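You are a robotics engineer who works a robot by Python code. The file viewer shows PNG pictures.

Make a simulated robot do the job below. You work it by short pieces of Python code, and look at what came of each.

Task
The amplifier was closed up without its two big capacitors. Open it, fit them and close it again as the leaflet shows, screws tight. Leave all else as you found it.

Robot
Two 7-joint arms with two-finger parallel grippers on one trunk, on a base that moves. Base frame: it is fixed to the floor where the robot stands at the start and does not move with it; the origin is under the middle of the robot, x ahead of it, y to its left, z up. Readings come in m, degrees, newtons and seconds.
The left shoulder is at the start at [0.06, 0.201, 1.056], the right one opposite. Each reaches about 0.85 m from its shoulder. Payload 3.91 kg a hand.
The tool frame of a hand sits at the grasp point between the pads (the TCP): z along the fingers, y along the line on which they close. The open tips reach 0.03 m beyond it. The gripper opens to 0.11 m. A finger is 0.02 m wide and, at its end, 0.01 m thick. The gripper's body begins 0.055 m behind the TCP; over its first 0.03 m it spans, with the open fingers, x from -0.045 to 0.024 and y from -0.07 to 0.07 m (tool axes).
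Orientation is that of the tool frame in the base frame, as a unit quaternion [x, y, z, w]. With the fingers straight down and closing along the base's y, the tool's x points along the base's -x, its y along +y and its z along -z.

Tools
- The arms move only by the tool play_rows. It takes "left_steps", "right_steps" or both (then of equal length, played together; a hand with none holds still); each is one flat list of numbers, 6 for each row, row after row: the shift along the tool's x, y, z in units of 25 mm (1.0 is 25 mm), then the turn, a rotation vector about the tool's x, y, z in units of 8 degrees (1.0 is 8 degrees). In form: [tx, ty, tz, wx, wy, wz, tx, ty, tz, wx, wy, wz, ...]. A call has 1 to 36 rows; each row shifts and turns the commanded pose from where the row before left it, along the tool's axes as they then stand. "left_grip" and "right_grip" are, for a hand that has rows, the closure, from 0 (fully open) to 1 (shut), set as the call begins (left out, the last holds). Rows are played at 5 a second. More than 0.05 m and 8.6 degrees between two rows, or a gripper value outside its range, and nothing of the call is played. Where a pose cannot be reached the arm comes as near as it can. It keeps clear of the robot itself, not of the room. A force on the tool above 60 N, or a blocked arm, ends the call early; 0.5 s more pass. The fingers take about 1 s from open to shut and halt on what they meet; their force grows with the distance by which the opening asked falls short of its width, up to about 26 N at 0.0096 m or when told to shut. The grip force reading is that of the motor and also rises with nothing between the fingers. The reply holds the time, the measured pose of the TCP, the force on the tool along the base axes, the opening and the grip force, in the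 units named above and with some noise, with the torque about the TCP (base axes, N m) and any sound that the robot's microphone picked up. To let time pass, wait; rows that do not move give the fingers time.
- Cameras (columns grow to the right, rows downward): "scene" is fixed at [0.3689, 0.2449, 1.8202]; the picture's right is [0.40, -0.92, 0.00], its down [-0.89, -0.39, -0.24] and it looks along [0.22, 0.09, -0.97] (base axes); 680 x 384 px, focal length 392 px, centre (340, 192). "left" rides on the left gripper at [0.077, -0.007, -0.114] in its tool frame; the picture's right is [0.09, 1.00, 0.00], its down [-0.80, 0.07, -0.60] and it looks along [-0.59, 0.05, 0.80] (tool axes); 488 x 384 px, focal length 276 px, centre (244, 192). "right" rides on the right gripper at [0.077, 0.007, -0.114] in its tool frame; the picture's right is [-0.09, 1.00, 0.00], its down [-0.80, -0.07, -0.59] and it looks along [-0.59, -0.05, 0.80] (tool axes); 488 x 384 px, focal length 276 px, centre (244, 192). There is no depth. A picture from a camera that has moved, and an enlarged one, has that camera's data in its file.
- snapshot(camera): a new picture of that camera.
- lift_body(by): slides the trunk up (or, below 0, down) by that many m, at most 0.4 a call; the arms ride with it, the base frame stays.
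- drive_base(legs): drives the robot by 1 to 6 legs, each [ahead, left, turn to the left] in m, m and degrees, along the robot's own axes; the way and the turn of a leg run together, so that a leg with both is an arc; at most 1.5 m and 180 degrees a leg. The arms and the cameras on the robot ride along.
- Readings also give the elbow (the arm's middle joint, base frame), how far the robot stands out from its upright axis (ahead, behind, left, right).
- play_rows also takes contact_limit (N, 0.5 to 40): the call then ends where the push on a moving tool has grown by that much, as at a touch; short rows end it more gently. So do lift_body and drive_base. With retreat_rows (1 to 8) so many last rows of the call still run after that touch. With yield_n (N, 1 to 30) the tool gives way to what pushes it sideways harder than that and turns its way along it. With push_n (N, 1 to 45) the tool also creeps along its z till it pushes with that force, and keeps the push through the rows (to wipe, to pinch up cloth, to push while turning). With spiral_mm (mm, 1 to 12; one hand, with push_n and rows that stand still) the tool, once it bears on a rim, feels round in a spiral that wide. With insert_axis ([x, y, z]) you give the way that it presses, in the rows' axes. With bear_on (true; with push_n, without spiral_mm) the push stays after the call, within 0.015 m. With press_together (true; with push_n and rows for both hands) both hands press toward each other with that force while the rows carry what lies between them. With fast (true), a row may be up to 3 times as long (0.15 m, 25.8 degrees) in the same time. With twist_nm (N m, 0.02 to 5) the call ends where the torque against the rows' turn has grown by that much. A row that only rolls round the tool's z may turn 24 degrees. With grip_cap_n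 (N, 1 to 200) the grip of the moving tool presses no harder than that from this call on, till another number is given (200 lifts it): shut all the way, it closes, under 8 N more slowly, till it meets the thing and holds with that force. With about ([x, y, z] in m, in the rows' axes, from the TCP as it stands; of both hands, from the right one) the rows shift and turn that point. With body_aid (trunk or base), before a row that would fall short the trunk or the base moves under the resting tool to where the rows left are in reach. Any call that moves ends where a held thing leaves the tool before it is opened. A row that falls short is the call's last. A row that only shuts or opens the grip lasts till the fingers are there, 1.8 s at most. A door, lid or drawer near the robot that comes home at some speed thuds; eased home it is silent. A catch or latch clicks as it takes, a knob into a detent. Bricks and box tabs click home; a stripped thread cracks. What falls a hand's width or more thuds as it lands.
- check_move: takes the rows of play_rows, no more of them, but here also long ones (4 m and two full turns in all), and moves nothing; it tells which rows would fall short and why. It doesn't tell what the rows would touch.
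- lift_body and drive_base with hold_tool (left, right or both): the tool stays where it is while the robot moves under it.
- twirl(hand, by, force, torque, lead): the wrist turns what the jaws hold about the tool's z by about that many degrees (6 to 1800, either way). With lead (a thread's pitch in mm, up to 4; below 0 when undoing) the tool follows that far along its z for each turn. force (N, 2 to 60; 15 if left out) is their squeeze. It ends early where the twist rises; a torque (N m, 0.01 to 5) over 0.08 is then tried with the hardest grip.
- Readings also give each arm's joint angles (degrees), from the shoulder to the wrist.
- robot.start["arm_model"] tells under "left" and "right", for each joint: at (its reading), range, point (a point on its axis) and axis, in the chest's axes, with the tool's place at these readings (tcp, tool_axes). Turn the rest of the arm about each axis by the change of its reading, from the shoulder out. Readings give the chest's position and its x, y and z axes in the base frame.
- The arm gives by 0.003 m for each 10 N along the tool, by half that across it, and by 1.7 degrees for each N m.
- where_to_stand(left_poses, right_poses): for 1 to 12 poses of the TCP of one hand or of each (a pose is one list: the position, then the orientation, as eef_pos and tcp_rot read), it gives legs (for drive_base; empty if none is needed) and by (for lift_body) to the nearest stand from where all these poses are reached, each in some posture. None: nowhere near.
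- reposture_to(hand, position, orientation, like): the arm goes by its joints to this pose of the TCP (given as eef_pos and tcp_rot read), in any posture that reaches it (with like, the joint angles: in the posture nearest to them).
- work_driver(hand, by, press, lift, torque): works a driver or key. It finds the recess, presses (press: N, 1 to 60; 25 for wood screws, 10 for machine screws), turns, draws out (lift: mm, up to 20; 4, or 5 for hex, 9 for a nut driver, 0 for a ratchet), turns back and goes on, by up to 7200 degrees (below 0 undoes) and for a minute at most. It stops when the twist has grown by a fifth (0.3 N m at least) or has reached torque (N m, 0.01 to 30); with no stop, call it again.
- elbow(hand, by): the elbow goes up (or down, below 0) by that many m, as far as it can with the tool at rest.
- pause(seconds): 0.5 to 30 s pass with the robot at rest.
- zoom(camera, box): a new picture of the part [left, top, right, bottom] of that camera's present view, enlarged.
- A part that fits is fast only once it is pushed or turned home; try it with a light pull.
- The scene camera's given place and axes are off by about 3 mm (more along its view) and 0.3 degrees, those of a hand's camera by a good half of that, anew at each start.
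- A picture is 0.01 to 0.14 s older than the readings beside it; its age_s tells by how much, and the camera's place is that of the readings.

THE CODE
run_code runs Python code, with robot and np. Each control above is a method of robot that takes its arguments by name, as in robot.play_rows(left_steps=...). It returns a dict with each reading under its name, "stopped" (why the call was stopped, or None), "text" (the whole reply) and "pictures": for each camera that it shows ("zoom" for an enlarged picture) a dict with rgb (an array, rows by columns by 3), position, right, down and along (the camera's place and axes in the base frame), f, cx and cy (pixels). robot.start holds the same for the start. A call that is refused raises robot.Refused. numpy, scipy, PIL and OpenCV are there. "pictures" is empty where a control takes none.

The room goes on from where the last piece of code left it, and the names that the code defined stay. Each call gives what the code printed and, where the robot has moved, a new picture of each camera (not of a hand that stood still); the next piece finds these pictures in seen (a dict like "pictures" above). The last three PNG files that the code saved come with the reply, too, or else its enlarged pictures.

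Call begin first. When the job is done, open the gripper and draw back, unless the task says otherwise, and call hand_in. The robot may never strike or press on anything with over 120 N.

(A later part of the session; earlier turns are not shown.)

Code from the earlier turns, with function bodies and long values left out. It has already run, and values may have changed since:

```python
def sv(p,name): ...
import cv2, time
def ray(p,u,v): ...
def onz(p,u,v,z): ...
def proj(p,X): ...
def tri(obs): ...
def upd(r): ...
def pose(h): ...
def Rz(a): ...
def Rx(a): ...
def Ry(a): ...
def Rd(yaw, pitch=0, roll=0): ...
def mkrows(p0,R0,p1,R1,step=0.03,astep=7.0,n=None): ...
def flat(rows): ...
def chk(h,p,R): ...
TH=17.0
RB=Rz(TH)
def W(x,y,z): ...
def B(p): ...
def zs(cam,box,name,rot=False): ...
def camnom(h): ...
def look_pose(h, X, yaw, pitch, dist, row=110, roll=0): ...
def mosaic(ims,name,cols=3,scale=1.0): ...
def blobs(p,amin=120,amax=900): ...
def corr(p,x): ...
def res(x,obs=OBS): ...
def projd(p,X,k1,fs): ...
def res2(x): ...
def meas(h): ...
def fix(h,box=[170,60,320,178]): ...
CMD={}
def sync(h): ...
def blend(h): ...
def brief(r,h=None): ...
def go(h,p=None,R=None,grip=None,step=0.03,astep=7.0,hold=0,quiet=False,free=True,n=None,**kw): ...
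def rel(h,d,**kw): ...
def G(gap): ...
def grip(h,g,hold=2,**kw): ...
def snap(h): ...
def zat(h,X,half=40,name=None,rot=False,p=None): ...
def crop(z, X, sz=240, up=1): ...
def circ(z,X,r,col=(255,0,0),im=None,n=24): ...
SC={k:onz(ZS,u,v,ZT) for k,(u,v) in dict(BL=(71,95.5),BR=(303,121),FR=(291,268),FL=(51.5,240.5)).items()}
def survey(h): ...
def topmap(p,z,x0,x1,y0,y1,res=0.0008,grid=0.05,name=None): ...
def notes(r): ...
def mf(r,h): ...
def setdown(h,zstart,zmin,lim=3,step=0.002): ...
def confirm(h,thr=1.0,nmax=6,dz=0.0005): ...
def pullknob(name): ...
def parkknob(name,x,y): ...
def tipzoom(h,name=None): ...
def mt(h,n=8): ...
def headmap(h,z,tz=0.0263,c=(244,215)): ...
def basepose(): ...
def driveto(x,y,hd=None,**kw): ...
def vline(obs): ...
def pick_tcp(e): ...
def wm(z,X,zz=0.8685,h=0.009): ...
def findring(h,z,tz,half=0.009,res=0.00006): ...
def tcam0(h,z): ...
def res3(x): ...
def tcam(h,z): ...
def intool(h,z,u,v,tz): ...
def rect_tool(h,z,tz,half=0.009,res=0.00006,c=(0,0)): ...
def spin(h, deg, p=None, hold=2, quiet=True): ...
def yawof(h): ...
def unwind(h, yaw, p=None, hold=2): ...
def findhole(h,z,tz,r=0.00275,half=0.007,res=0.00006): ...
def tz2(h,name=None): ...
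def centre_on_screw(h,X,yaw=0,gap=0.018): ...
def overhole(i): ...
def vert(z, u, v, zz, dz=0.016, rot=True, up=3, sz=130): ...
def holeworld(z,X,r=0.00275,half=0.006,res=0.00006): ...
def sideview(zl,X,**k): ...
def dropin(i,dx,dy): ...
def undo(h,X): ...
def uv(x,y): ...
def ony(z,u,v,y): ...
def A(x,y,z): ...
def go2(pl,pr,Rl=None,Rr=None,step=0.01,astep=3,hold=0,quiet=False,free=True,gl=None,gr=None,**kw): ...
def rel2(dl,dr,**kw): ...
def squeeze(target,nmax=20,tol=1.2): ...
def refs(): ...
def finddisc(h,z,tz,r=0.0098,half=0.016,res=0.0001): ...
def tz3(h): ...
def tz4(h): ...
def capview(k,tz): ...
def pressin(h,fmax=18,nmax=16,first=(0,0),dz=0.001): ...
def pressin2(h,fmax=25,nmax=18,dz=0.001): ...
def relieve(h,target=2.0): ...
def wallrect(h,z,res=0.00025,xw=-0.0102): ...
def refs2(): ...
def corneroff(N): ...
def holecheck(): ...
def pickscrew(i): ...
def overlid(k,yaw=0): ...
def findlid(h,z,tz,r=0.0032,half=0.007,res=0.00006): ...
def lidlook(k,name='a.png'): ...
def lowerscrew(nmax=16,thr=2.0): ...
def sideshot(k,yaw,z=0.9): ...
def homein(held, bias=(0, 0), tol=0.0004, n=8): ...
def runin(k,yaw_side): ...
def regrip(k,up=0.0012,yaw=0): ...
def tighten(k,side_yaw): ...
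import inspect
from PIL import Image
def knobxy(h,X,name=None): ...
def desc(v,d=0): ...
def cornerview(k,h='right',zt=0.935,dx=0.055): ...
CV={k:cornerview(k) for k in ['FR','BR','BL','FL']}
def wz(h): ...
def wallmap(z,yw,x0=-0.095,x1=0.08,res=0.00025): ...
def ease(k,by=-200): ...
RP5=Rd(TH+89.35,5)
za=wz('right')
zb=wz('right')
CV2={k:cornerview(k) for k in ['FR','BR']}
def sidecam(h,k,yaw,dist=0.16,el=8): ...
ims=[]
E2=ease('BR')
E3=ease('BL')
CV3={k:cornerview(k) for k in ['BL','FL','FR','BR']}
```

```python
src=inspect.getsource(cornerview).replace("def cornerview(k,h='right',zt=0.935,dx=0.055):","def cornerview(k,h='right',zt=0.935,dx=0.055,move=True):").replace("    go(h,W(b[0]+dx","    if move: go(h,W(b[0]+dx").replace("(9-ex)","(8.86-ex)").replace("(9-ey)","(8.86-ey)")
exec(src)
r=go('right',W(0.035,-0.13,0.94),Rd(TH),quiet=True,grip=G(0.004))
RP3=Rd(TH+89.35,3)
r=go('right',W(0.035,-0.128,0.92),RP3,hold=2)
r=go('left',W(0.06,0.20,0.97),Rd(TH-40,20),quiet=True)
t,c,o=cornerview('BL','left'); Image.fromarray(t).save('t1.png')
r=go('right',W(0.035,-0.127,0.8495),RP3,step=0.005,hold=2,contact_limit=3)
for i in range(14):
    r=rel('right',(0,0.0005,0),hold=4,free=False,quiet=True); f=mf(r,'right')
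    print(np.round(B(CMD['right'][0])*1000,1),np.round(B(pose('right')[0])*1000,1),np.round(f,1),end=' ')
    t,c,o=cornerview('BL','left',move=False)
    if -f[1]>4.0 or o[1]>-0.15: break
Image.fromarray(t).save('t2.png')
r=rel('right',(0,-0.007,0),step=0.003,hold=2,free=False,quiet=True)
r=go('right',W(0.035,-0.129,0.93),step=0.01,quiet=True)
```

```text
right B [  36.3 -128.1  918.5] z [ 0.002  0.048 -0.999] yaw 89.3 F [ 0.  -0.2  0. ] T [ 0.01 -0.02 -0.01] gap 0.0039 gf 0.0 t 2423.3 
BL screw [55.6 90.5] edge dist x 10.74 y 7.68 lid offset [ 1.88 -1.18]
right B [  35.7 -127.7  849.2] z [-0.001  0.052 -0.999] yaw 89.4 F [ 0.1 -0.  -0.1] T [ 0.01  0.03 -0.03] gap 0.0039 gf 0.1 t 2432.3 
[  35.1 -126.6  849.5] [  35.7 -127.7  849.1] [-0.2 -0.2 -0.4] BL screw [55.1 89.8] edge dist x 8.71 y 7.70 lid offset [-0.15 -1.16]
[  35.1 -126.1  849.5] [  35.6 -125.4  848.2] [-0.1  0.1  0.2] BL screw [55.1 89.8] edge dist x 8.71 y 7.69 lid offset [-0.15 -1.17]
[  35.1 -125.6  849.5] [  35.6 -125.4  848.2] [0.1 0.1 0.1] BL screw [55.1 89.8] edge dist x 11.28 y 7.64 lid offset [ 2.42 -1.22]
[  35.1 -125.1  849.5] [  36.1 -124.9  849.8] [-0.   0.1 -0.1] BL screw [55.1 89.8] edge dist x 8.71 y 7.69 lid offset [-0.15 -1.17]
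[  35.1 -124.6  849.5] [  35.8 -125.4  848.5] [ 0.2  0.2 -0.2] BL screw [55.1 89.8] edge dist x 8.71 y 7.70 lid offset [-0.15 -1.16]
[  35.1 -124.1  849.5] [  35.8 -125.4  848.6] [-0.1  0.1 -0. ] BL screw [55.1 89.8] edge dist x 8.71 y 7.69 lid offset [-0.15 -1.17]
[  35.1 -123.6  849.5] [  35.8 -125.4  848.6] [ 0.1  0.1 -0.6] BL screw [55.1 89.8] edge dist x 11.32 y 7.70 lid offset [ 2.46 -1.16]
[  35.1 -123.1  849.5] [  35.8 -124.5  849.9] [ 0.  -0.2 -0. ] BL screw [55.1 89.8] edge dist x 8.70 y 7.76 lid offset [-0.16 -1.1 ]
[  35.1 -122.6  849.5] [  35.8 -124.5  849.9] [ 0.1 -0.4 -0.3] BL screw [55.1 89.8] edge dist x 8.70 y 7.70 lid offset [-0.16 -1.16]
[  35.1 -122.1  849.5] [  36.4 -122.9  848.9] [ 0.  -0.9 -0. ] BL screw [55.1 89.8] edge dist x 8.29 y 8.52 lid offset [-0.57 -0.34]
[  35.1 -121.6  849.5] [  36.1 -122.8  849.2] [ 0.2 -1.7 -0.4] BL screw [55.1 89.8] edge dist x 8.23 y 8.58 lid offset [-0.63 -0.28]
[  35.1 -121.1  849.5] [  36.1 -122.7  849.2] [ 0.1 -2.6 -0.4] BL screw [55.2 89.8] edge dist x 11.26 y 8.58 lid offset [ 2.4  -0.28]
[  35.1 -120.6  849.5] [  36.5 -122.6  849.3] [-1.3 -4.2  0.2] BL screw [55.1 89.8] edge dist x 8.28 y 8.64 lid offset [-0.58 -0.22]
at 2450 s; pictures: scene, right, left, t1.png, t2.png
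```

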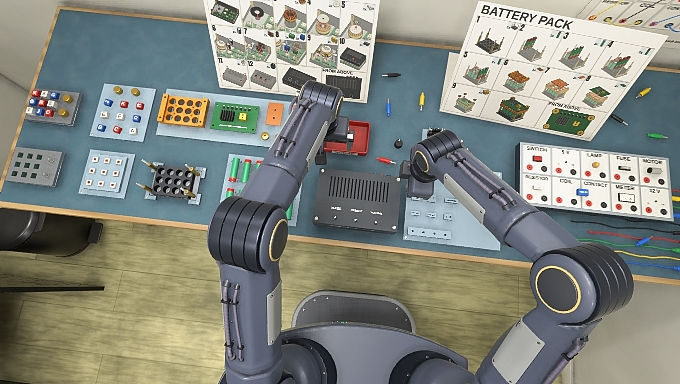

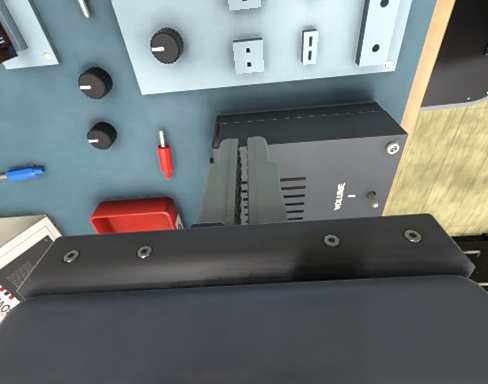

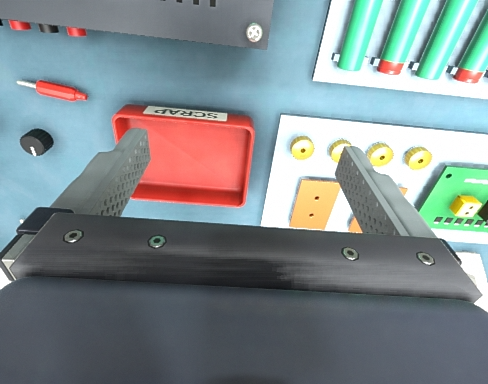

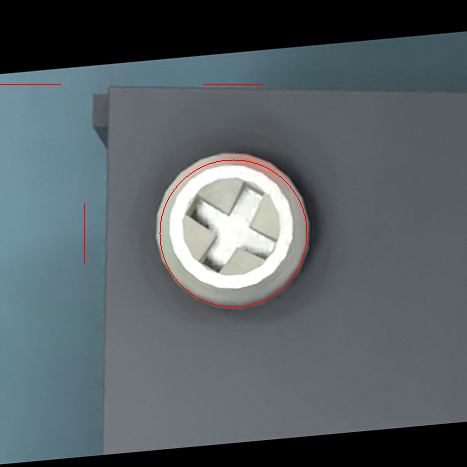

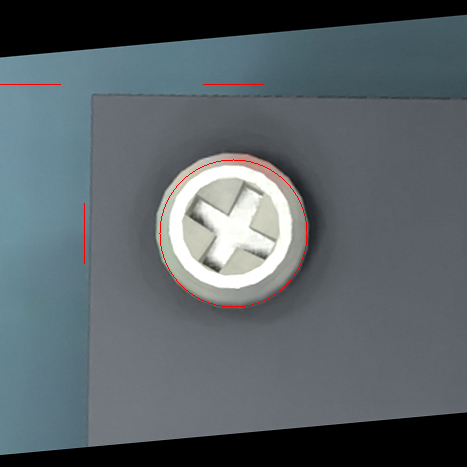

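```python
r=go('right',W(-0.06,-0.11,0.94),Rd(TH),quiet=True)
RF3=Rd(TH-0.65,3)
r=go('right',W(-0.097,-0.03,0.93),RF3,hold=2,grip=G(0.09))
r=go('right',W(-0.096,-0.03,0.8495),RF3,step=0.005,hold=2,contact_limit=3)
za=wz('right')
for i in range(16):
    r=rel('right',(0.0005,0,0),hold=4,free=False,quiet=True); f=mf(r,'right')
    print(np.round(B(CMD['right'][0])*1000,1),np.round(B(pose('right')[0])*1000,1),np.round(f,1),end=' ')
    t,c,o=cornerview('BL','left',move=False)
    if -f[0]>3.5: break
zb=wz('right'); mosaic([za,zb],'t0.png',2)
r=rel('right',(-0.007,0,0),step=0.003,hold=2,free=False,quiet=True)
r=go('right',W(-0.098,-0.03,0.94),step=0.01,quiet=True)
r=go('left',W(0.0,0.22,0.98),Rd(TH-40,20),quiet=True)
r=go('left',W(-0.07,0.29,0.97),Rd(TH-88,45),quiet=True)
grip('right',G(0.018),hold=0 or 1,quiet=True)
CV4={k:cornerview(k) for k in ['FL','BL','BR','FR']}
mosaic([CV4[k][0] for k in ['BL','BR','FL','FR']],'t1.png',2)
```

```text
right B [-96.2 -29.9 928.8] z [ 0.055  0.004 -0.998] yaw -0.7 F [-0.3  0.4 -0.6] T [-0.01 -0.03 -0.01] gap 0.0904 gf 0.0 t 2454.6 
right B [-97.1 -31.2 849. ] z [ 0.055  0.004 -0.998] yaw -0.7 F [-0.1 -0.9 -0.1] T [-0.01  0.   -0.02] gap 0.0904 gf 0.0 t 2458.6 
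[-95.7 -30.2 849.4] [-94.9 -31.1 849.2] [-0.  -0.1 -0.4] BL screw [55.1 89.8] edge dist x 8.28 y 8.65 lid offset [-0.58 -0.21]
[-95.2 -30.2 849.4] [-94.8 -31.4 849.7] [-0.2 -0.2  0.2] BL screw [55.1 89.8] edge dist x 8.28 y 8.64 lid offset [-0.58 -0.22]
[-94.7 -30.2 849.4] [-94.8 -31.4 849.7] [ 0.  -0.1  0.2] BL screw [55.1 89.8] edge dist x 8.28 y 8.65 lid offset [-0.58 -0.21]
[-94.2 -30.2 849.4] [-94.8 -31.4 849.7] [ 0.1 -0.  -0.3] BL screw [55.1 89.8] edge dist x 8.28 y 8.65 lid offset [-0.58 -0.21]
[-93.7 -30.2 849.4] [-93.9 -30.8 848.2] [ 0.1 -0.   0.1] BL screw [55.1 89.8] edge dist x 8.28 y 8.65 lid offset [-0.58 -0.21]
[-93.2 -30.2 849.4] [-93.9 -30.8 848.2] [0.2 0.1 0.2] BL screw [55.1 89.8] edge dist x 8.28 y 8.65 lid offset [-0.58 -0.21]
[-92.7 -30.2 849.4] [-90.8 -30.6 849.6] [0.4 0.1 0.2] BL screw [55.1 89.8] edge dist x 8.28 y 8.65 lid offset [-0.58 -0.21]
[-92.2 -30.2 849.4] [-90.8 -30.6 849.6] [-0.1  0.4 -0. ] BL screw [55.1 89.8] edge dist x 8.23 y 8.65 lid offset [-0.63 -0.21]
[-91.7 -30.2 849.4] [-90.7 -30.6 849.5] [ 0.1 -0.1 -0.2] BL screw [55.1 89.8] edge dist x 8.28 y 8.65 lid offset [-0.58 -0.21]
[-91.2 -30.2 849.4] [-90.1 -31.7 850.3] [-0.3  0.1 -0.3] BL screw [55.1 89.8] edge dist x 8.28 y 8.71 lid offset [-0.58 -0.15]
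[-90.7 -30.2 849.4] [-90.1 -31.7 850.3] [-0.5  0.1 -0. ] BL screw [55.1 89.8] edge dist x 8.28 y 8.71 lid offset [-0.58 -0.15]
[-90.2 -30.2 849.4] [-89.4 -29.9 848.4] [-1.6 -0.1  0.4] BL screw [55.2 89.8] edge dist x 8.64 y 8.88 lid offset [-0.22  0.02]
[-89.7 -30.2 849.4] [-89.4 -29.9 848.4] [-1.4  0.4 -0.1] BL screw [55.2 89.8] edge dist x 8.65 y 8.88 lid offset [-0.21  0.02]
[-89.2 -30.2 849.4] [-89.4 -29.9 848.4] [-1.5  0.1  0.1] BL screw [55.1 89.7] edge dist x 8.69 y 8.89 lid offset [-0.17  0.03]
[-88.7 -30.2 849.4] [-89.3 -30.  848.7] [-4.2 -0.3  0.2] BL screw [55.1 89.7] edge dist x 8.70 y 8.89 lid offset [-0.16  0.03]
FL screw [-68.1  91. ] edge dist x 9.11 y 8.98 lid offset [-0.25  0.12]
BL screw [54.  90.5] edge dist x 8.63 y 8.88 lid offset [-0.23  0.02]
BR screw [  51.2 -102.9] edge dist x 8.55 y 8.82 lid offset [-0.31  0.04]
FR screw [ -71.2 -101.6] edge dist x 9.23 y 8.87 lid offset [-0.37 -0.01]
at 2495 s; pictures: scene, right, left, t0.png, t1.png
```

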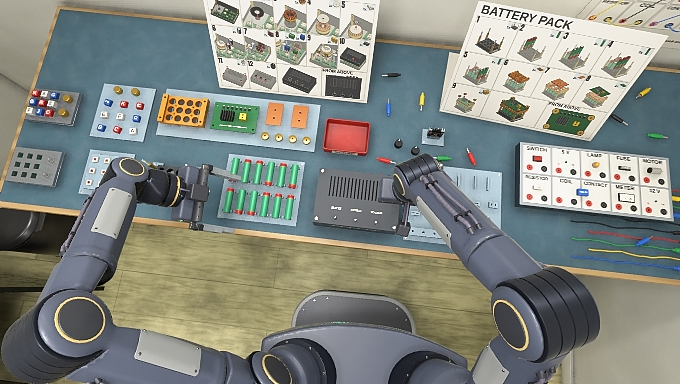

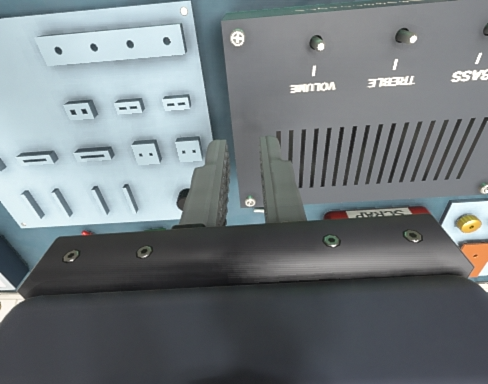

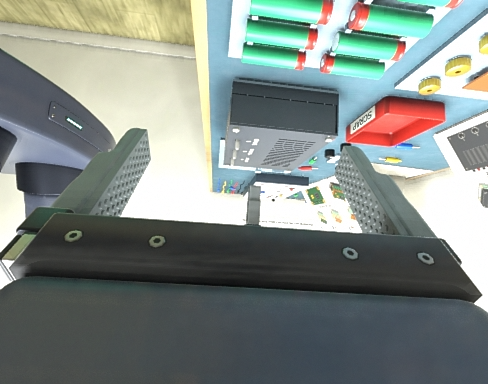

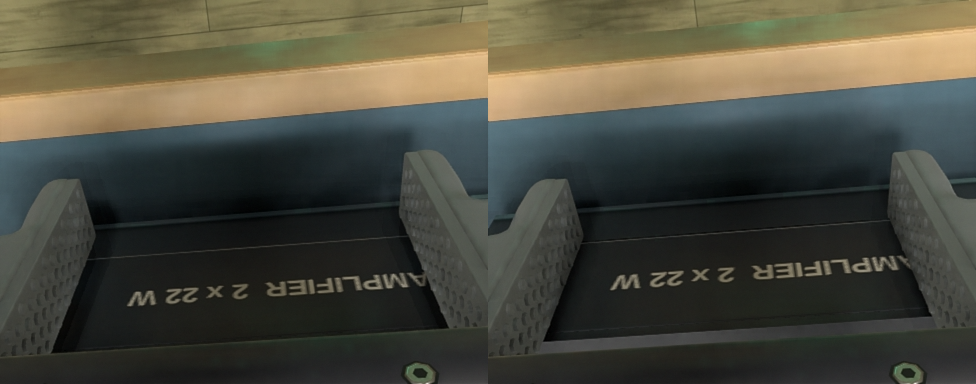

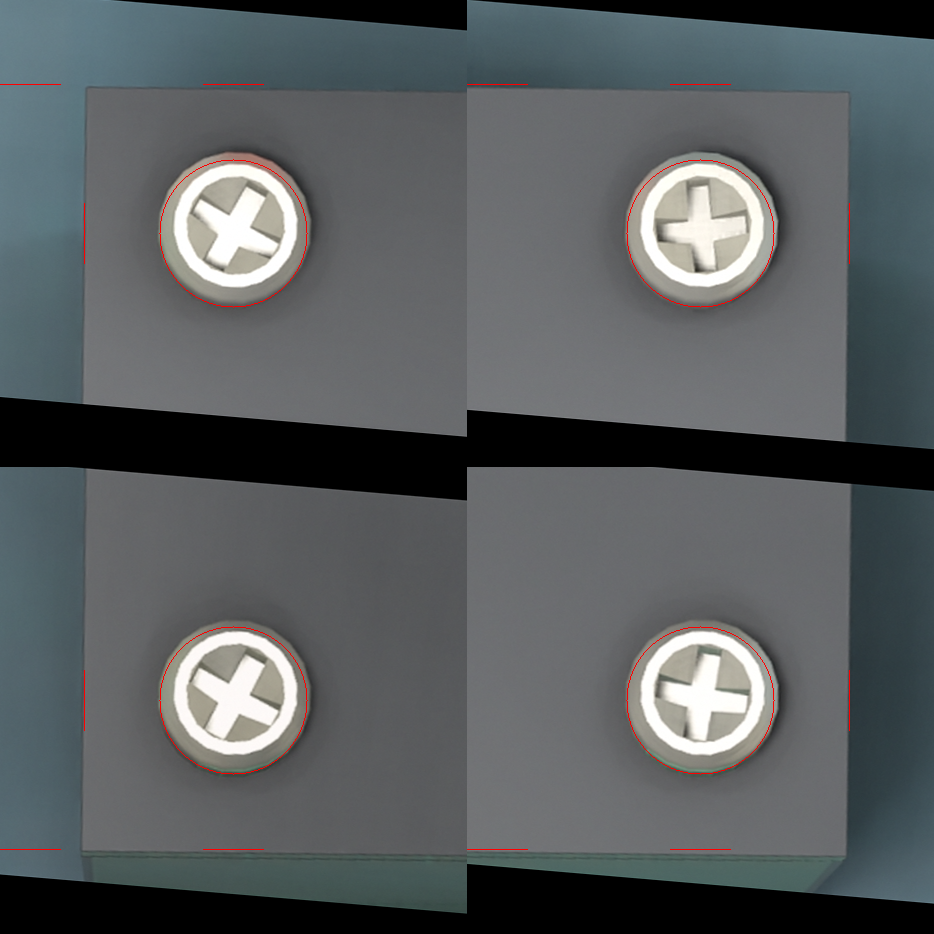

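```python
def snug(k,by=540,up=0.0012):
    X=SC[k]
    go('right',[X[0],X[1],0.935],Rd(TH),grip=G(0.018),quiet=True)
    go('right',[X[0],X[1],0.915],Rd(TH),hold=2,quiet=True)
    go('right',[X[0],X[1],0.901],step=0.005,hold=2,quiet=True)
    setdown('right',0.899,0.890,step=0.001)
    rel('right',(0,0,up),hold=3,free=False,quiet=True)
    for i in range(4):
        z=tipzoom('right'); e,sco,im2=findring('right',z,0.0263+up-0.0006); e=e-0.0002; print('down',e*1000,round(float(sco)),np.round(B(pose('right')[0])*1000,1))
        if np.linalg.norm(e)<0.0006 or np.linalg.norm(e)>0.004: break
        t,R=CMD['right'][:2]; go('right',t+R@np.array([e[0],e[1],0])*0.7,hold=2,free=False,quiet=True)
    r=upd(robot.twirl(hand='right',by=by,force=60,torque=0.3,lead=0.0)); brief(r,'right'); notes(r); sync('right')
    rel('right',(0,0,0.03),step=0.01,quiet=True); unwind('right',0,[X[0],X[1],0.935])
    return cornerview(k)
CV5={}
CV5['BR']=snug('BR',600)
CV5['FL']=snug('FL',400)
mosaic([CV5['BR'][0],CV5['FL'][0]],'t1.png',2)
```

```text
right B [  52.1 -103.7  894.9] z [ 0.  0. -1.] yaw -0.3 F [0.1 0.2 0.4] T [ 0.03 -0.01  0.02] gap 0.0177 gf 0.0 t 2500.1 STOP stopped in row 6 (right hand): the force on the tool changed by as much as was asked; the commanded pose now lies on the row's line, as far along as the tool got
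down [0.34 1.  ] 57 [  53.2 -103.6  895.7]
down [0.28 1.  ] 53 [  53.2 -103.7  895.6]
down [0.4  0.22] 52 [  51.8 -102.3  897.1]
right B [  51.8 -101.8  897.2] z [ 0.006 -0.005 -1.   ] yaw -60.5 F [0.7 0.7 0.3] T [-0.03  0.05 -0.02] gap 0.0149 gf 0.0 t 2540.8 
   | fingers rolled: 600.0
   | strokes: 5
BR screw [  51.7 -102.4] edge dist x 8.67 y 8.91 lid offset [-0.19 -0.05]
right B [-68.6  92.  895.1] z [-0.002  0.002 -1.   ] yaw 0.0 F [-0.8  0.7  0.3] T [-0.   -0.01 -0.02] gap 0.0175 gf 0.1 t 2552.0 STOP stopped in row 7 (right hand): the force on the tool changed by as much as was asked; the commanded pose now lies on the row's line, as far along as the tool got
down [-0.38 -0.92] 120 [-68.8  91.4 897.2]
down [-0.74  0.1 ] 115 [-68.5  92.2 896.4]
down [-0.62 -0.38] 119 [-68.5  92.4 896.5]
down [-0.14 -0.32] 119 [-67.7  90.6 895.4]
right B [-68.3  91.7 896.5] z [-0.007  0.004 -1.   ] yaw -40.2 F [-0.1 -0.7 -0.1] T [0. 0. 0.] gap 0.0143 gf 0.0 t 2582.7 
   | fingers rolled: 400.0
   | strokes: 4
FL screw [-68.8  91.5] edge dist x 9.05 y 8.98 lid offset [-0.19  0.12]
at 2587 s; pictures: scene, right, t1.png
```

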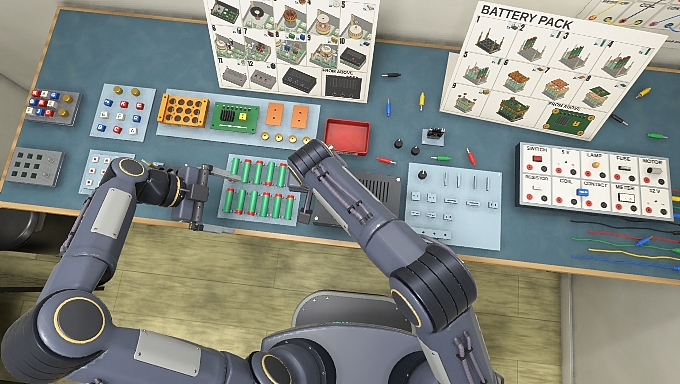

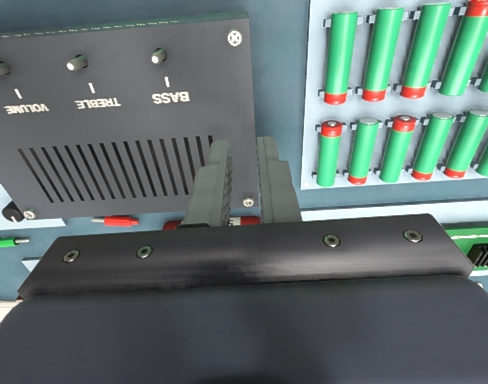

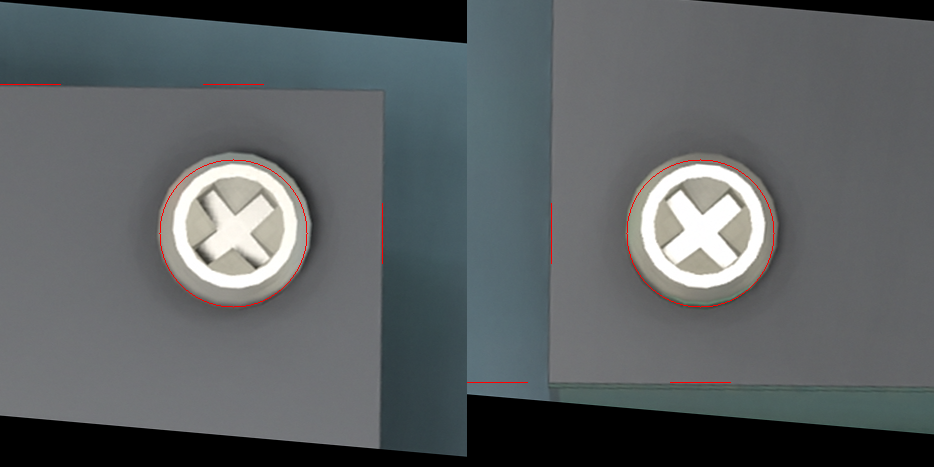

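```python
CV5['FR']=snug('FR',400)
CV5['BL']=snug('BL',600)
def crossang(t):
    g=cv2.cvtColor(t,cv2.COLOR_RGB2GRAY).astype(np.float32); res=0.00006
    n=int(0.0045/res); yy,xx=np.mgrid[-n:n+1,-n:n+1]; rr=np.hypot(xx,yy)*res
    a=((rr>0.0030)&(rr<0.0036)).astype(np.float32); bb=(((rr>0.0023)&(rr<0.0028))|((rr>0.0038)&(rr<0.0043))).astype(np.float32)
    s=cv2.filter2D(g,-1,a/a.sum()-bb/bb.sum()); i,j=np.unravel_index(s.argmax(),s.shape)
    gx=cv2.Sobel(cv2.GaussianBlur(g,(0,0),1.5),cv2.CV_32F,1,0); gy=cv2.Sobel(cv2.GaussianBlur(g,(0,0),1.5),cv2.CV_32F,0,1)
    Y,X=np.mgrid[:g.shape[0],:g.shape[1]]; m=np.hypot(X-j,Y-i)*res<0.0024
    c=(gx-1j*gy)[m]; w=np.abs(c); 
    return np.degrees(np.angle((w**2*(c/(w+1e-9))**4).sum()))/4%90
for nm,D in [('tight before',CV),('eased',CV4),('snug',CV5)]:
    print(nm,{k:round(float(crossang(D[k][0])),1) for k in ['BL','BR','FL','FR']})
mosaic([CV5[k][0] for k in ['BL','BR','FL','FR']],'t1.png',2)
```

```text
right B [ -70.6 -101.5  895.6] z [-0.004  0.003 -1.   ] yaw 0.1 F [1.1 1.5 0.8] T [ 0.01 -0.02 -0.01] gap 0.0175 gf 0.1 t 2592.7 STOP stopped in row 6 (right hand): the force on the tool changed by as much as was asked; the commanded pose now lies on the row's line, as far along as the tool got
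down [-0.86  0.28] 124 [ -70.6 -101.7  896.1]
down [0.4 0.4] 125 [ -70.  -101.7  897.2]
right B [ -69.5 -101.   897.9] z [ 0.006  0.006 -1.   ] yaw -40.3 F [ 0.9  0.1 -0.1] T [-0.01 -0.02  0.  ] gap 0.0146 gf 0.1 t 2621.7 
   | fingers rolled: 400.0
   | strokes: 4
FR screw [-70.  -99.8] edge dist x 9.17 y 8.84 lid offset [-0.31  0.02]
right B [ 56.   88.8 895.3] z [-0.002  0.    -1.   ] yaw -0.2 F [ 0.3 -0.2 -0.2] T [-0.02 -0.    0.03] gap 0.0176 gf 0.3 t 2631.7 STOP stopped in row 7 (right hand): the force on the tool changed by as much as was asked; the commanded pose now lies on the row's line, as far along as the tool got
down [1.   0.04] 51 [ 54.2  89.  895.9]
down [-0.08 -0.74] 54 [ 53.6  90.3 895.2]
down [0.4  0.46] 58 [ 54.1  89.7 896.2]
down [ 0.46 -0.5 ] 53 [ 54.7  90.4 896.2]
right B [ 54.1  90.3 894.9] z [-0.007  0.001 -1.   ] yaw -60.4 F [-0.1  0.4 -0.9] T [-0.    0.03  0.  ] gap 0.0151 gf 0.0 t 2673.5 
   | fingers rolled: 600.0
   | strokes: 5
BL screw [54.1 88.6] edge dist x 8.68 y 8.87 lid offset [-0.18  0.01]
tight before {'BL': 33.1, 'BR': 35.3, 'FL': 40.5, 'FR': 85.6}
eased {'BL': 60.9, 'BR': 7.6, 'FL': 61.8, 'FR': 81.1}
snug {'BL': 44.8, 'BR': 40.1, 'FL': 40.1, 'FR': 17.7}
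at 2678 s; pictures: scene, right, t1.png
```

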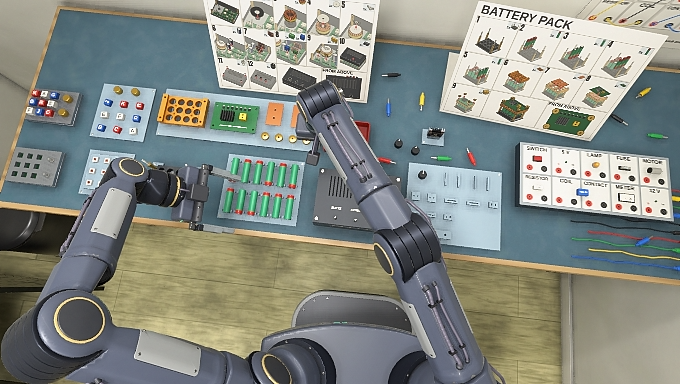

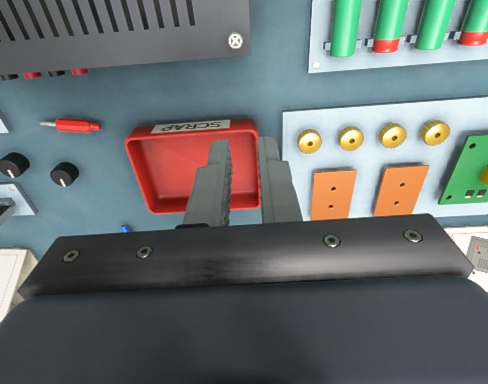

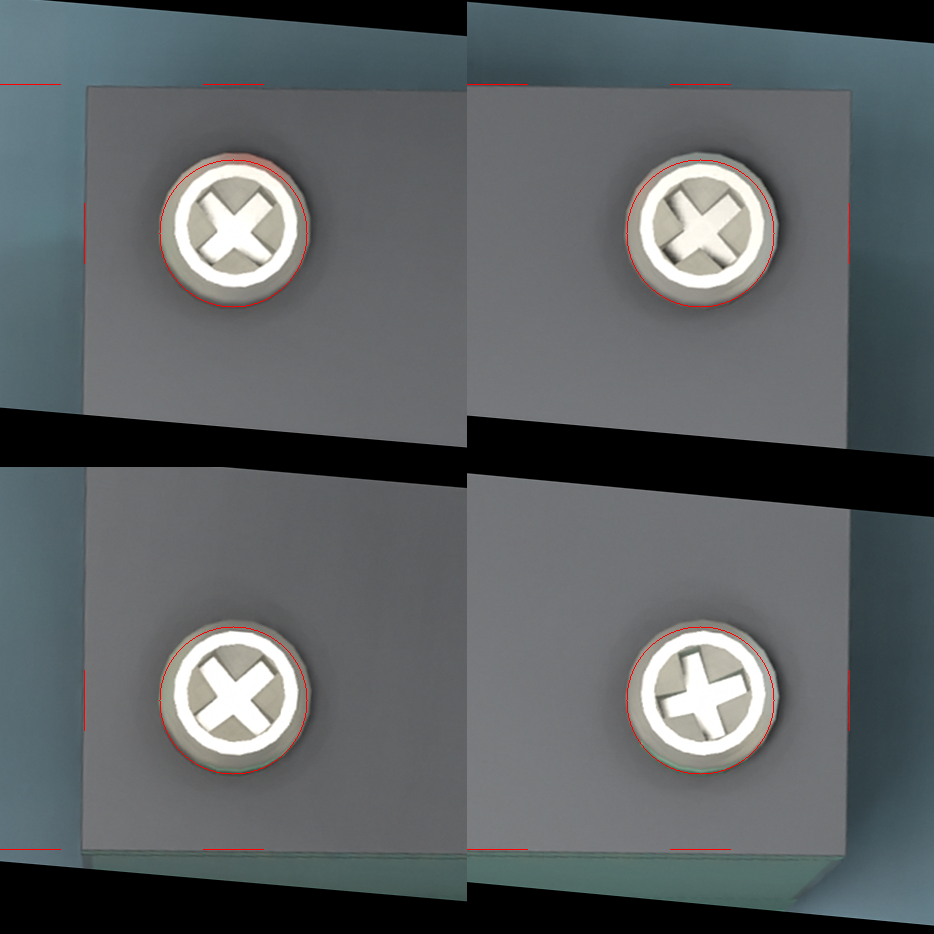

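```python
def final(k,by=135):
    X=SC[k]
    go('right',[X[0],X[1],0.935],Rd(TH),grip=G(0.018),quiet=True)
    regrip(k,0.0)
    r=upd(robot.twirl(hand='right',by=by,force=60,torque=0.3,lead=0.0)); brief(r,'right'); notes(r); sync('right')
    rel('right',(0,0,0.03),step=0.01,quiet=True); unwind('right',0,[X[0],X[1],0.935])
    return cornerview(k)
CV6={}
for k in ['BL','FR','BR','FL']:
    CV6[k]=final(k,270)
for nm,D in [('tight before',CV),('snug',CV5),('final',CV6)]:
    print(nm,{k:round(float(crossang(D[k][0])),1) for k in ['BL','BR','FL','FR']})
mosaic([CV6[k][0] for k in ['BL','BR','FL','FR']],'t1.png',2)
```

```text
right B [ 54.7  90.6 895.3] z [ 0.  0. -1.] yaw -0.2 F [ 0.4 -0.5 -0.6] T [ 0.03  0.01 -0.02] gap 0.0178 gf 0.0 t 2683.5 STOP stopped in row 7 (right hand): the force on the tool changed by as much as was asked; the commanded pose now lies on the row's line, as far along as the tool got
down [ 0.04 -0.74] 63
down [-0.38  0.46] 66
right B [ 54.   89.2 896.7] z [ 0.001 -0.002 -1.   ] yaw -90.0 F [-0.1  0.4  0.2] T [-0.02  0.06  0.01] gap 0.0159 gf 0.0 t 2701.5 
   | fingers rolled: 270.0
   | strokes: 3
BL screw [54.4 89.5] edge dist x 8.74 y 8.92 lid offset [-0.12  0.06]
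right B [ -69.5 -101.   894.9] z [ 0.  0. -1.] yaw 0.0 F [-0.3  0.1 -0.6] T [0.03 0.   0.  ] gap 0.0178 gf 0.0 t 2713.5 STOP stopped in row 6 (right hand): the force on the tool changed by as much as was asked; the commanded pose now lies on the row's line, as far along as the tool got
down [ 0.52 -0.2 ] 129
right B [ -69.4 -100.7  894.9] z [-0.004  0.002 -1.   ] yaw -90.2 F [-0.9 -0.1  0.3] T [-0.03 -0.    0.01] gap 0.0149 gf 0.1 t 2730.6 
   | fingers rolled: 270.0
   | strokes: 3
FR screw [ -69.7 -101. ] edge dist x 9.05 y 8.75 lid offset [-0.19  0.11]
right B [  50.5 -103.4  896.6] z [-0.001  0.004 -1.   ] yaw 0.1 F [-0.2 -0.  -0.3] T [ 0.01  0.03 -0.03] gap 0.0179 gf 0.0 t 2741.5 STOP stopped in row 7 (right hand): the force on the tool changed by as much as was asked; the commanded pose now lies on the row's line, as far along as the tool got
down [-0.5  0.1] 57
right B [  51.1 -101.8  895. ] z [-0.004  0.002 -1.   ] yaw -90.1 F [ 0.2  0.4 -1.5] T [ 0.02 -0.02  0.04] gap 0.0153 gf 0.0 t 2758.7 
   | fingers rolled: 270.0
   | strokes: 3
BR screw [  50.6 -102.9] edge dist x 8.62 y 8.89 lid offset [-0.24 -0.03]
right B [-66.8  90.9 895.2] z [-0.002  0.    -1.   ] yaw 0.1 F [-0.6  0.4 -0.3] T [0.02 0.03 0.  ] gap 0.0182 gf 0.0 t 2770.6 STOP stopped in row 7 (right hand): the force on the tool changed by as much as was asked; the commanded pose now lies on the row's line, as far along as the tool got
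down [ 0.58 -0.44] 118
down [ 0.76 -0.38] 112
down [ 0.1  -0.26] 111
right B [-68.9  90.  895.5] z [ 0.002  0.001 -1.   ] yaw -90.0 F [ 1.3  0.4 -0.5] T [-0.07  0.01 -0.01] gap 0.0152 gf 0.1 t 2789.3 
   | fingers rolled: 270.0
   | strokes: 3
FL screw [-67.1  90.9] edge dist x 9.06 y 8.93 lid offset [-0.2   0.07]
tight before {'BL': 33.1, 'BR': 35.3, 'FL': 40.5, 'FR': 85.6}
snug {'BL': 44.8, 'BR': 40.1, 'FL': 40.1, 'FR': 17.7}
final {'BL': 33.5, 'BR': 40.0, 'FL': 35.2, 'FR': 4.8}
at 2795 s; pictures: scene, right, t1.png
```

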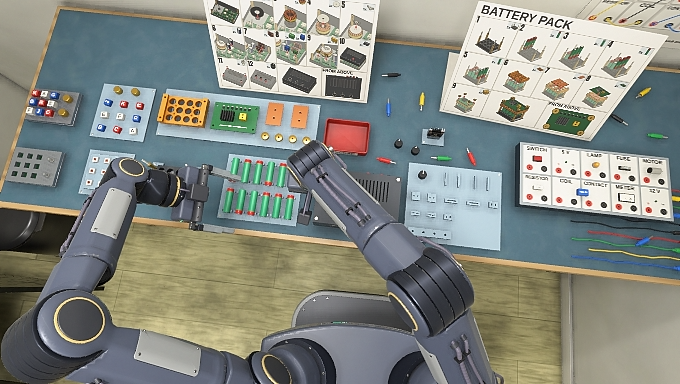

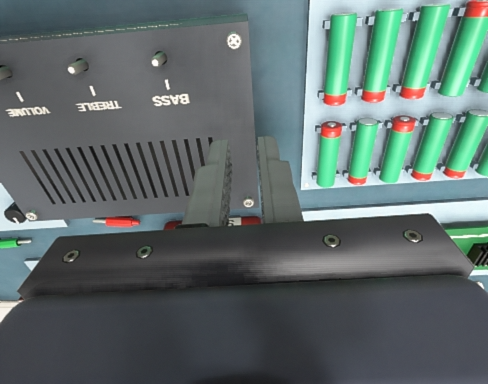

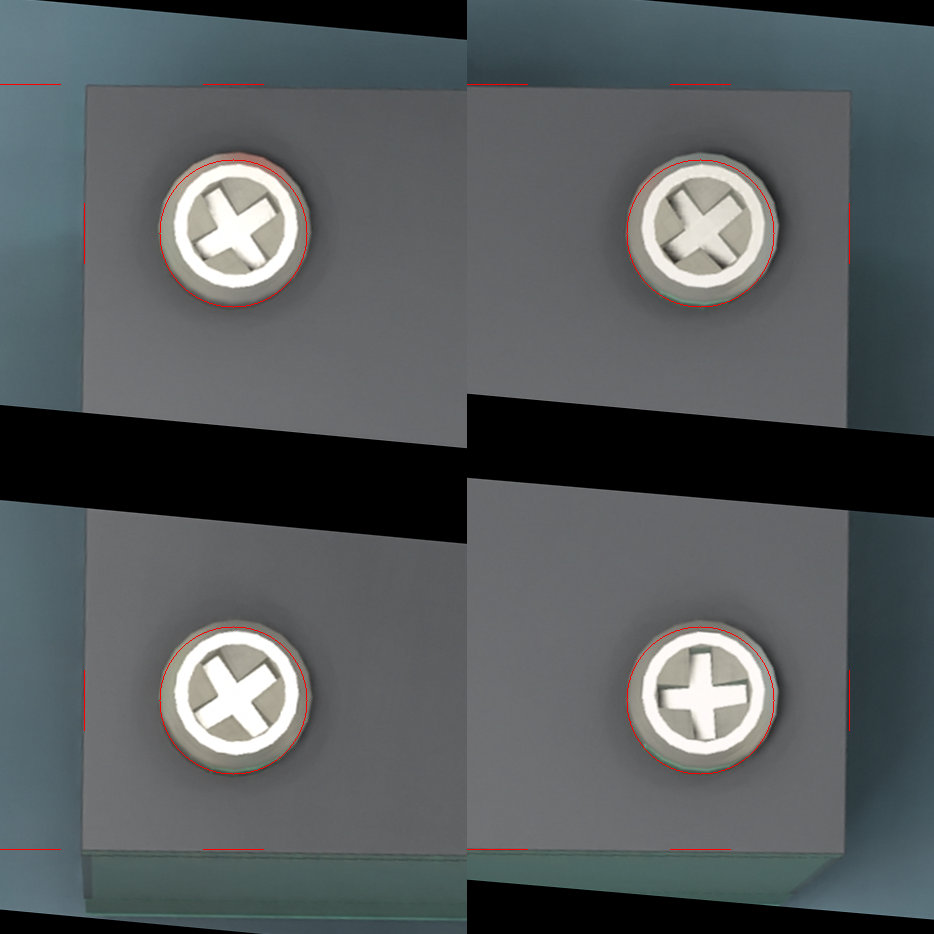

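```python
for k in ['FR','BR']:
    CV6[k]=final(k,540)
for nm,D in [('tight before',CV),('final',CV6)]:
    print(nm,{k:round(float(crossang(D[k][0])),1) for k in ['BL','BR','FL','FR']})
mosaic([CV6[k][0] for k in ['BR','FR']],'t1.png',2)
```

```text
right B [ -70.4 -102.3  895.9] z [-0.    -0.002 -1.   ] yaw -0.2 F [0.7 0.8 0.2] T [0. 0. 0.] gap 0.0182 gf 0.1 t 2800.8 STOP stopped in row 7 (right hand): the force on the tool changed by as much as was asked; the commanded pose now lies on the row's line, as far along as the tool got
down [0.16 0.34] 128
right B [ -69.  -100.   896.9] z [ 0.  0. -1.] yaw 179.4 F [ 0.4  0.1 -0.7] T [ 0.   -0.02 -0.01] gap 0.0154 gf 0.1 t 2829.5 
   | fingers rolled: 540.0
   | strokes: 4
FR screw [ -70.4 -100. ] edge dist x 9.22 y 8.85 lid offset [-0.36  0.01]
right B [  52.  -104.8  894.8] z [-0.002  0.002 -1.   ] yaw 0.1 F [ 0.1  0.5 -0.5] T [-0.01  0.01 -0.02] gap 0.0183 gf 0.0 t 2843.8 STOP stopped in row 9 (right hand): the force on the tool changed by as much as was asked; the commanded pose now lies on the row's line, as far along as the tool got
down [-0.02  1.12] 54
down [-0.2   0.52] 53
right B [  51.5 -101.4  896.8] z [ 0.004 -0.003 -1.   ] yaw 0.0 F [-1.4 -0.6  0.3] T [-0.   -0.01  0.03] gap 0.0156 gf 0.0 t 2882.7 
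   | fingers rolled: 540.0
   | strokes: 5
BR screw [  52.5 -102.7] edge dist x 8.68 y 8.88 lid offset [-0.18 -0.02]
tight before {'BL': 33.1, 'BR': 35.3, 'FL': 40.5, 'FR': 85.6}
final {'BL': 33.5, 'BR': 35.7, 'FL': 35.2, 'FR': 84.3}
at 2886 s; pictures: scene, right, t1.png
```

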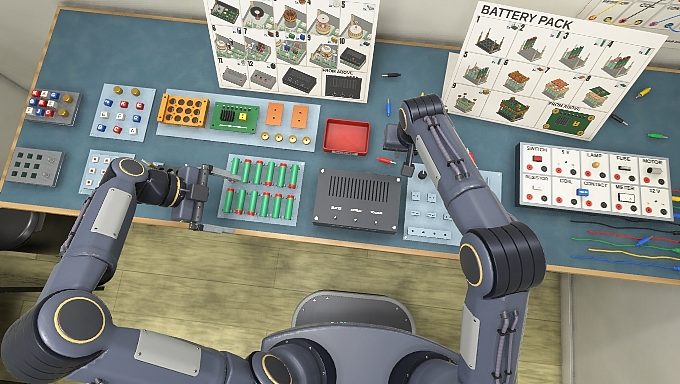

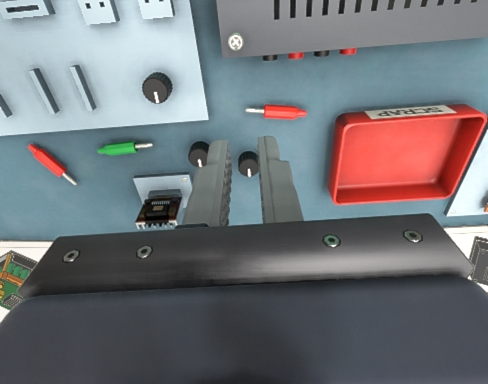

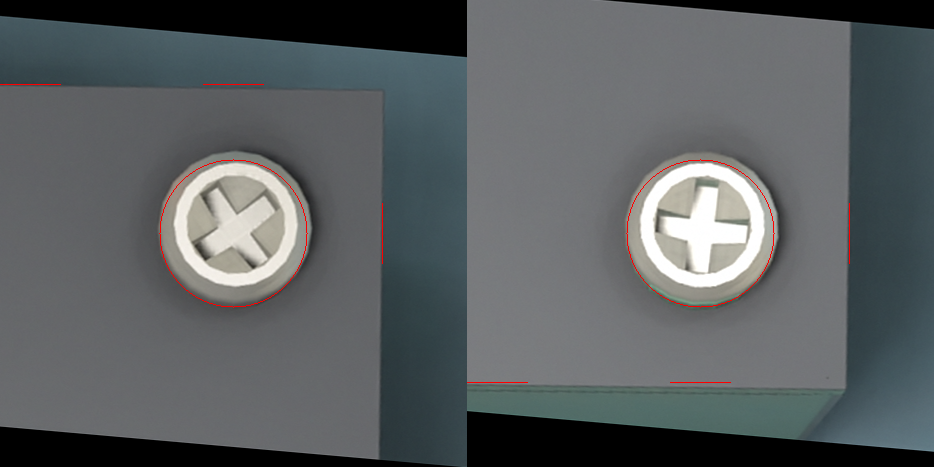

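```python
for k in ['BL','FL']:
    CV6[k]=final(k,405)
for nm,D in [('tight before',CV),('final',CV6)]:
    print(nm,{k:round(float(crossang(D[k][0])),1) for k in ['BL','BR','FL','FR']})
mosaic([CV6[k][0] for k in ['BL','FL']],'t1.png',2)
```

```text
right B [ 54.4  90.3 895.3] z [ 0.  0. -1.] yaw 0.1 F [ 0.7 -0.2 -0.1] T [-0.02 -0.03 -0.03] gap 0.0187 gf 0.0 t 2892.2 STOP stopped in row 8 (right hand): the force on the tool changed by as much as was asked; the commanded pose now lies on the row's line, as far along as the tool got
down [ 1.   -0.14] 54
down [ 1.06 -0.2 ] 53
down [0.22 0.04] 64
right B [ 54.1  90.1 896.2] z [ 0.    -0.007 -1.   ] yaw -45.2 F [ 0.6 -0.6  0.8] T [-0.    0.03  0.01] gap 0.0155 gf 0.2 t 2921.2 
   | fingers rolled: 405.0
   | strokes: 4
BL screw [54.8 90. ] edge dist x 11.22 y 8.88 lid offset [2.36 0.02]
right B [-68.7  90.4 895.3] z [ 0.004  0.001 -1.   ] yaw -0.1 F [0.  0.7 0.9] T [-0.01  0.    0.02] gap 0.0185 gf 0.2 t 2931.0 STOP stopped in row 6 (right hand): the force on the tool changed by as much as was asked; the commanded pose now lies on the row's line, as far along as the tool got
down [-0.8   0.34] 123
down [-0.68  0.28] 117
down [ 0.28 -0.56] 114
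down [ 0.34 -0.62] 120
right B [-67.   90.8 897.4] z [-0.002 -0.008 -1.   ] yaw -45.1 F [-0.3  1.1  0.2] T [0.   0.   0.03] gap 0.0145 gf 0.0 t 2961.3 
   | fingers rolled: 405.0
   | strokes: 4
FL screw [-67.5  90.1] edge dist x 9.05 y 8.97 lid offset [-0.19  0.11]
tight before {'BL': 33.1, 'BR': 35.3, 'FL': 40.5, 'FR': 85.6}
final {'BL': 29.0, 'BR': 35.7, 'FL': 32.6, 'FR': 84.3}
at 2966 s; pictures: scene, right, t1.png
```

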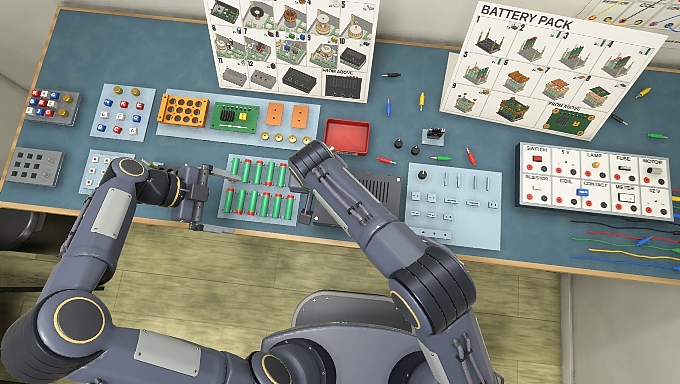

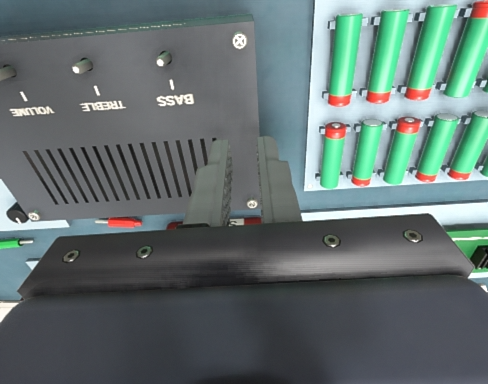

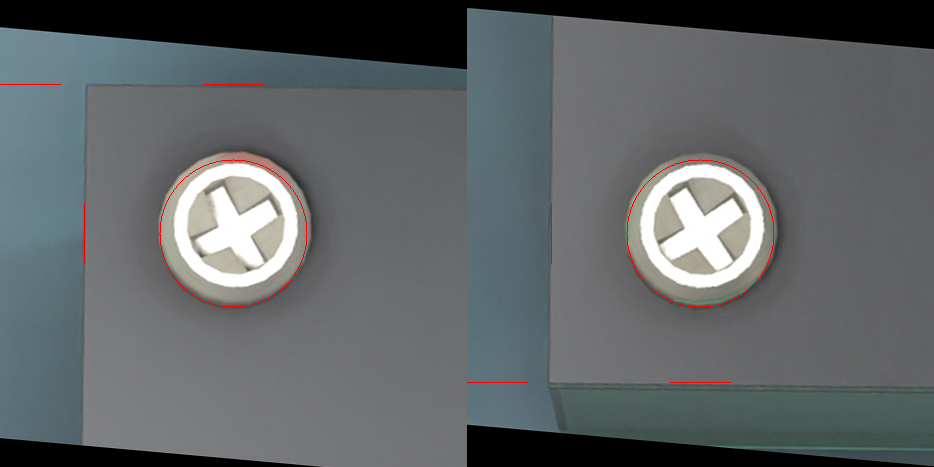

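```python
for k in ['BR','FR']:
    CV6[k]=final(k,405)
for nm,D in [('tight before',CV),('final',CV6)]:
    print(nm,{k:round(float(crossang(D[k][0])),1) for k in ['BL','BR','FL','FR']})
mosaic([CV6[k][0] for k in ['BR','FR']],'t1.png',2)
r=go('left',W(-0.063,0.19,0.955),Rd(TH-90,45),quiet=True)
def overknob(nm,x,y,ztop,zh=0.052):
    go('right',W(x,y,0.95),Rd(TH),step=0.02,grip=G(0.034),quiet=True)
    go('right',W(x,y,ztop+zh),step=0.012,hold=3,quiet=True)
    z=zat('right',W(x,y,ztop),45)
    tz=B(pose('right')[0])[2]-ztop
    c,s,im=finddisc('right',z,tz); print(nm,c*1000,s,np.round(B(pose('right')[0])*1000,1))
    return c,s,im,z
c,s,im,z=overknob('vol',0.0865,-0.172,0.823); mosaic([z,im],'k.png',2)
```

```text
right B [  50.9 -102.4  894.6] z [ 0.005 -0.005 -1.   ] yaw 0.4 F [ 0.6 -0.2 -0.6] T [-0.03 -0.    0.01] gap 0.0171 gf 0.1 t 2971.4 STOP stopped in row 6 (right hand): the force on the tool changed by as much as was asked; the commanded pose now lies on the row's line, as far along as the tool got
down [-0.68 -0.38] 60
down [-0.62 -0.32] 63
down [ 0.4  -0.08] 51
right B [  51.8 -103.9  896.7] z [ 0.005 -0.003 -1.   ] yaw -44.9 F [-0.9  0.6  0.3] T [ 0.    0.04 -0.01] gap 0.0143 gf 0.1 t 3000.9 
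   | fingers rolled: 405.0
   | strokes: 4
BR screw [  52.  -102.8] edge dist x 8.56 y 8.84 lid offset [-0.3   0.02]
right B [ -70.7 -100.9  896.1] z [-0.002 -0.002 -1.   ] yaw -0.2 F [-0.5 -0.6 -0.4] T [-0.01  0.    0.02] gap 0.0174 gf 0.1 t 3011.4 STOP stopped in row 7 (right hand): the force on the tool changed by as much as was asked; the commanded pose now lies on the row's line, as far along as the tool got
down [-0.14 -0.5 ] 130
right B [ -69.3 -100.1  896.1] z [ 0.001 -0.003 -1.   ] yaw -45.4 F [-0.   0.3 -0.4] T [0.   0.   0.02] gap 0.0155 gf 0.0 t 3039.2 
   | fingers rolled: 405.0
   | strokes: 4
FR screw [ -69.5 -101.6] edge dist x 9.10 y 8.77 lid offset [-0.24  0.09]
tight before {'BL': 33.1, 'BR': 35.3, 'FL': 40.5, 'FR': 85.6}
final {'BL': 29.0, 'BR': 35.2, 'FL': 32.6, 'FR': 83.1}
vol [-0.2  0.6] (0.18, 9.31) [  87.3 -173.2  876.3]
at 3049 s; pictures: scene, right, left, t1.png, k.png
```

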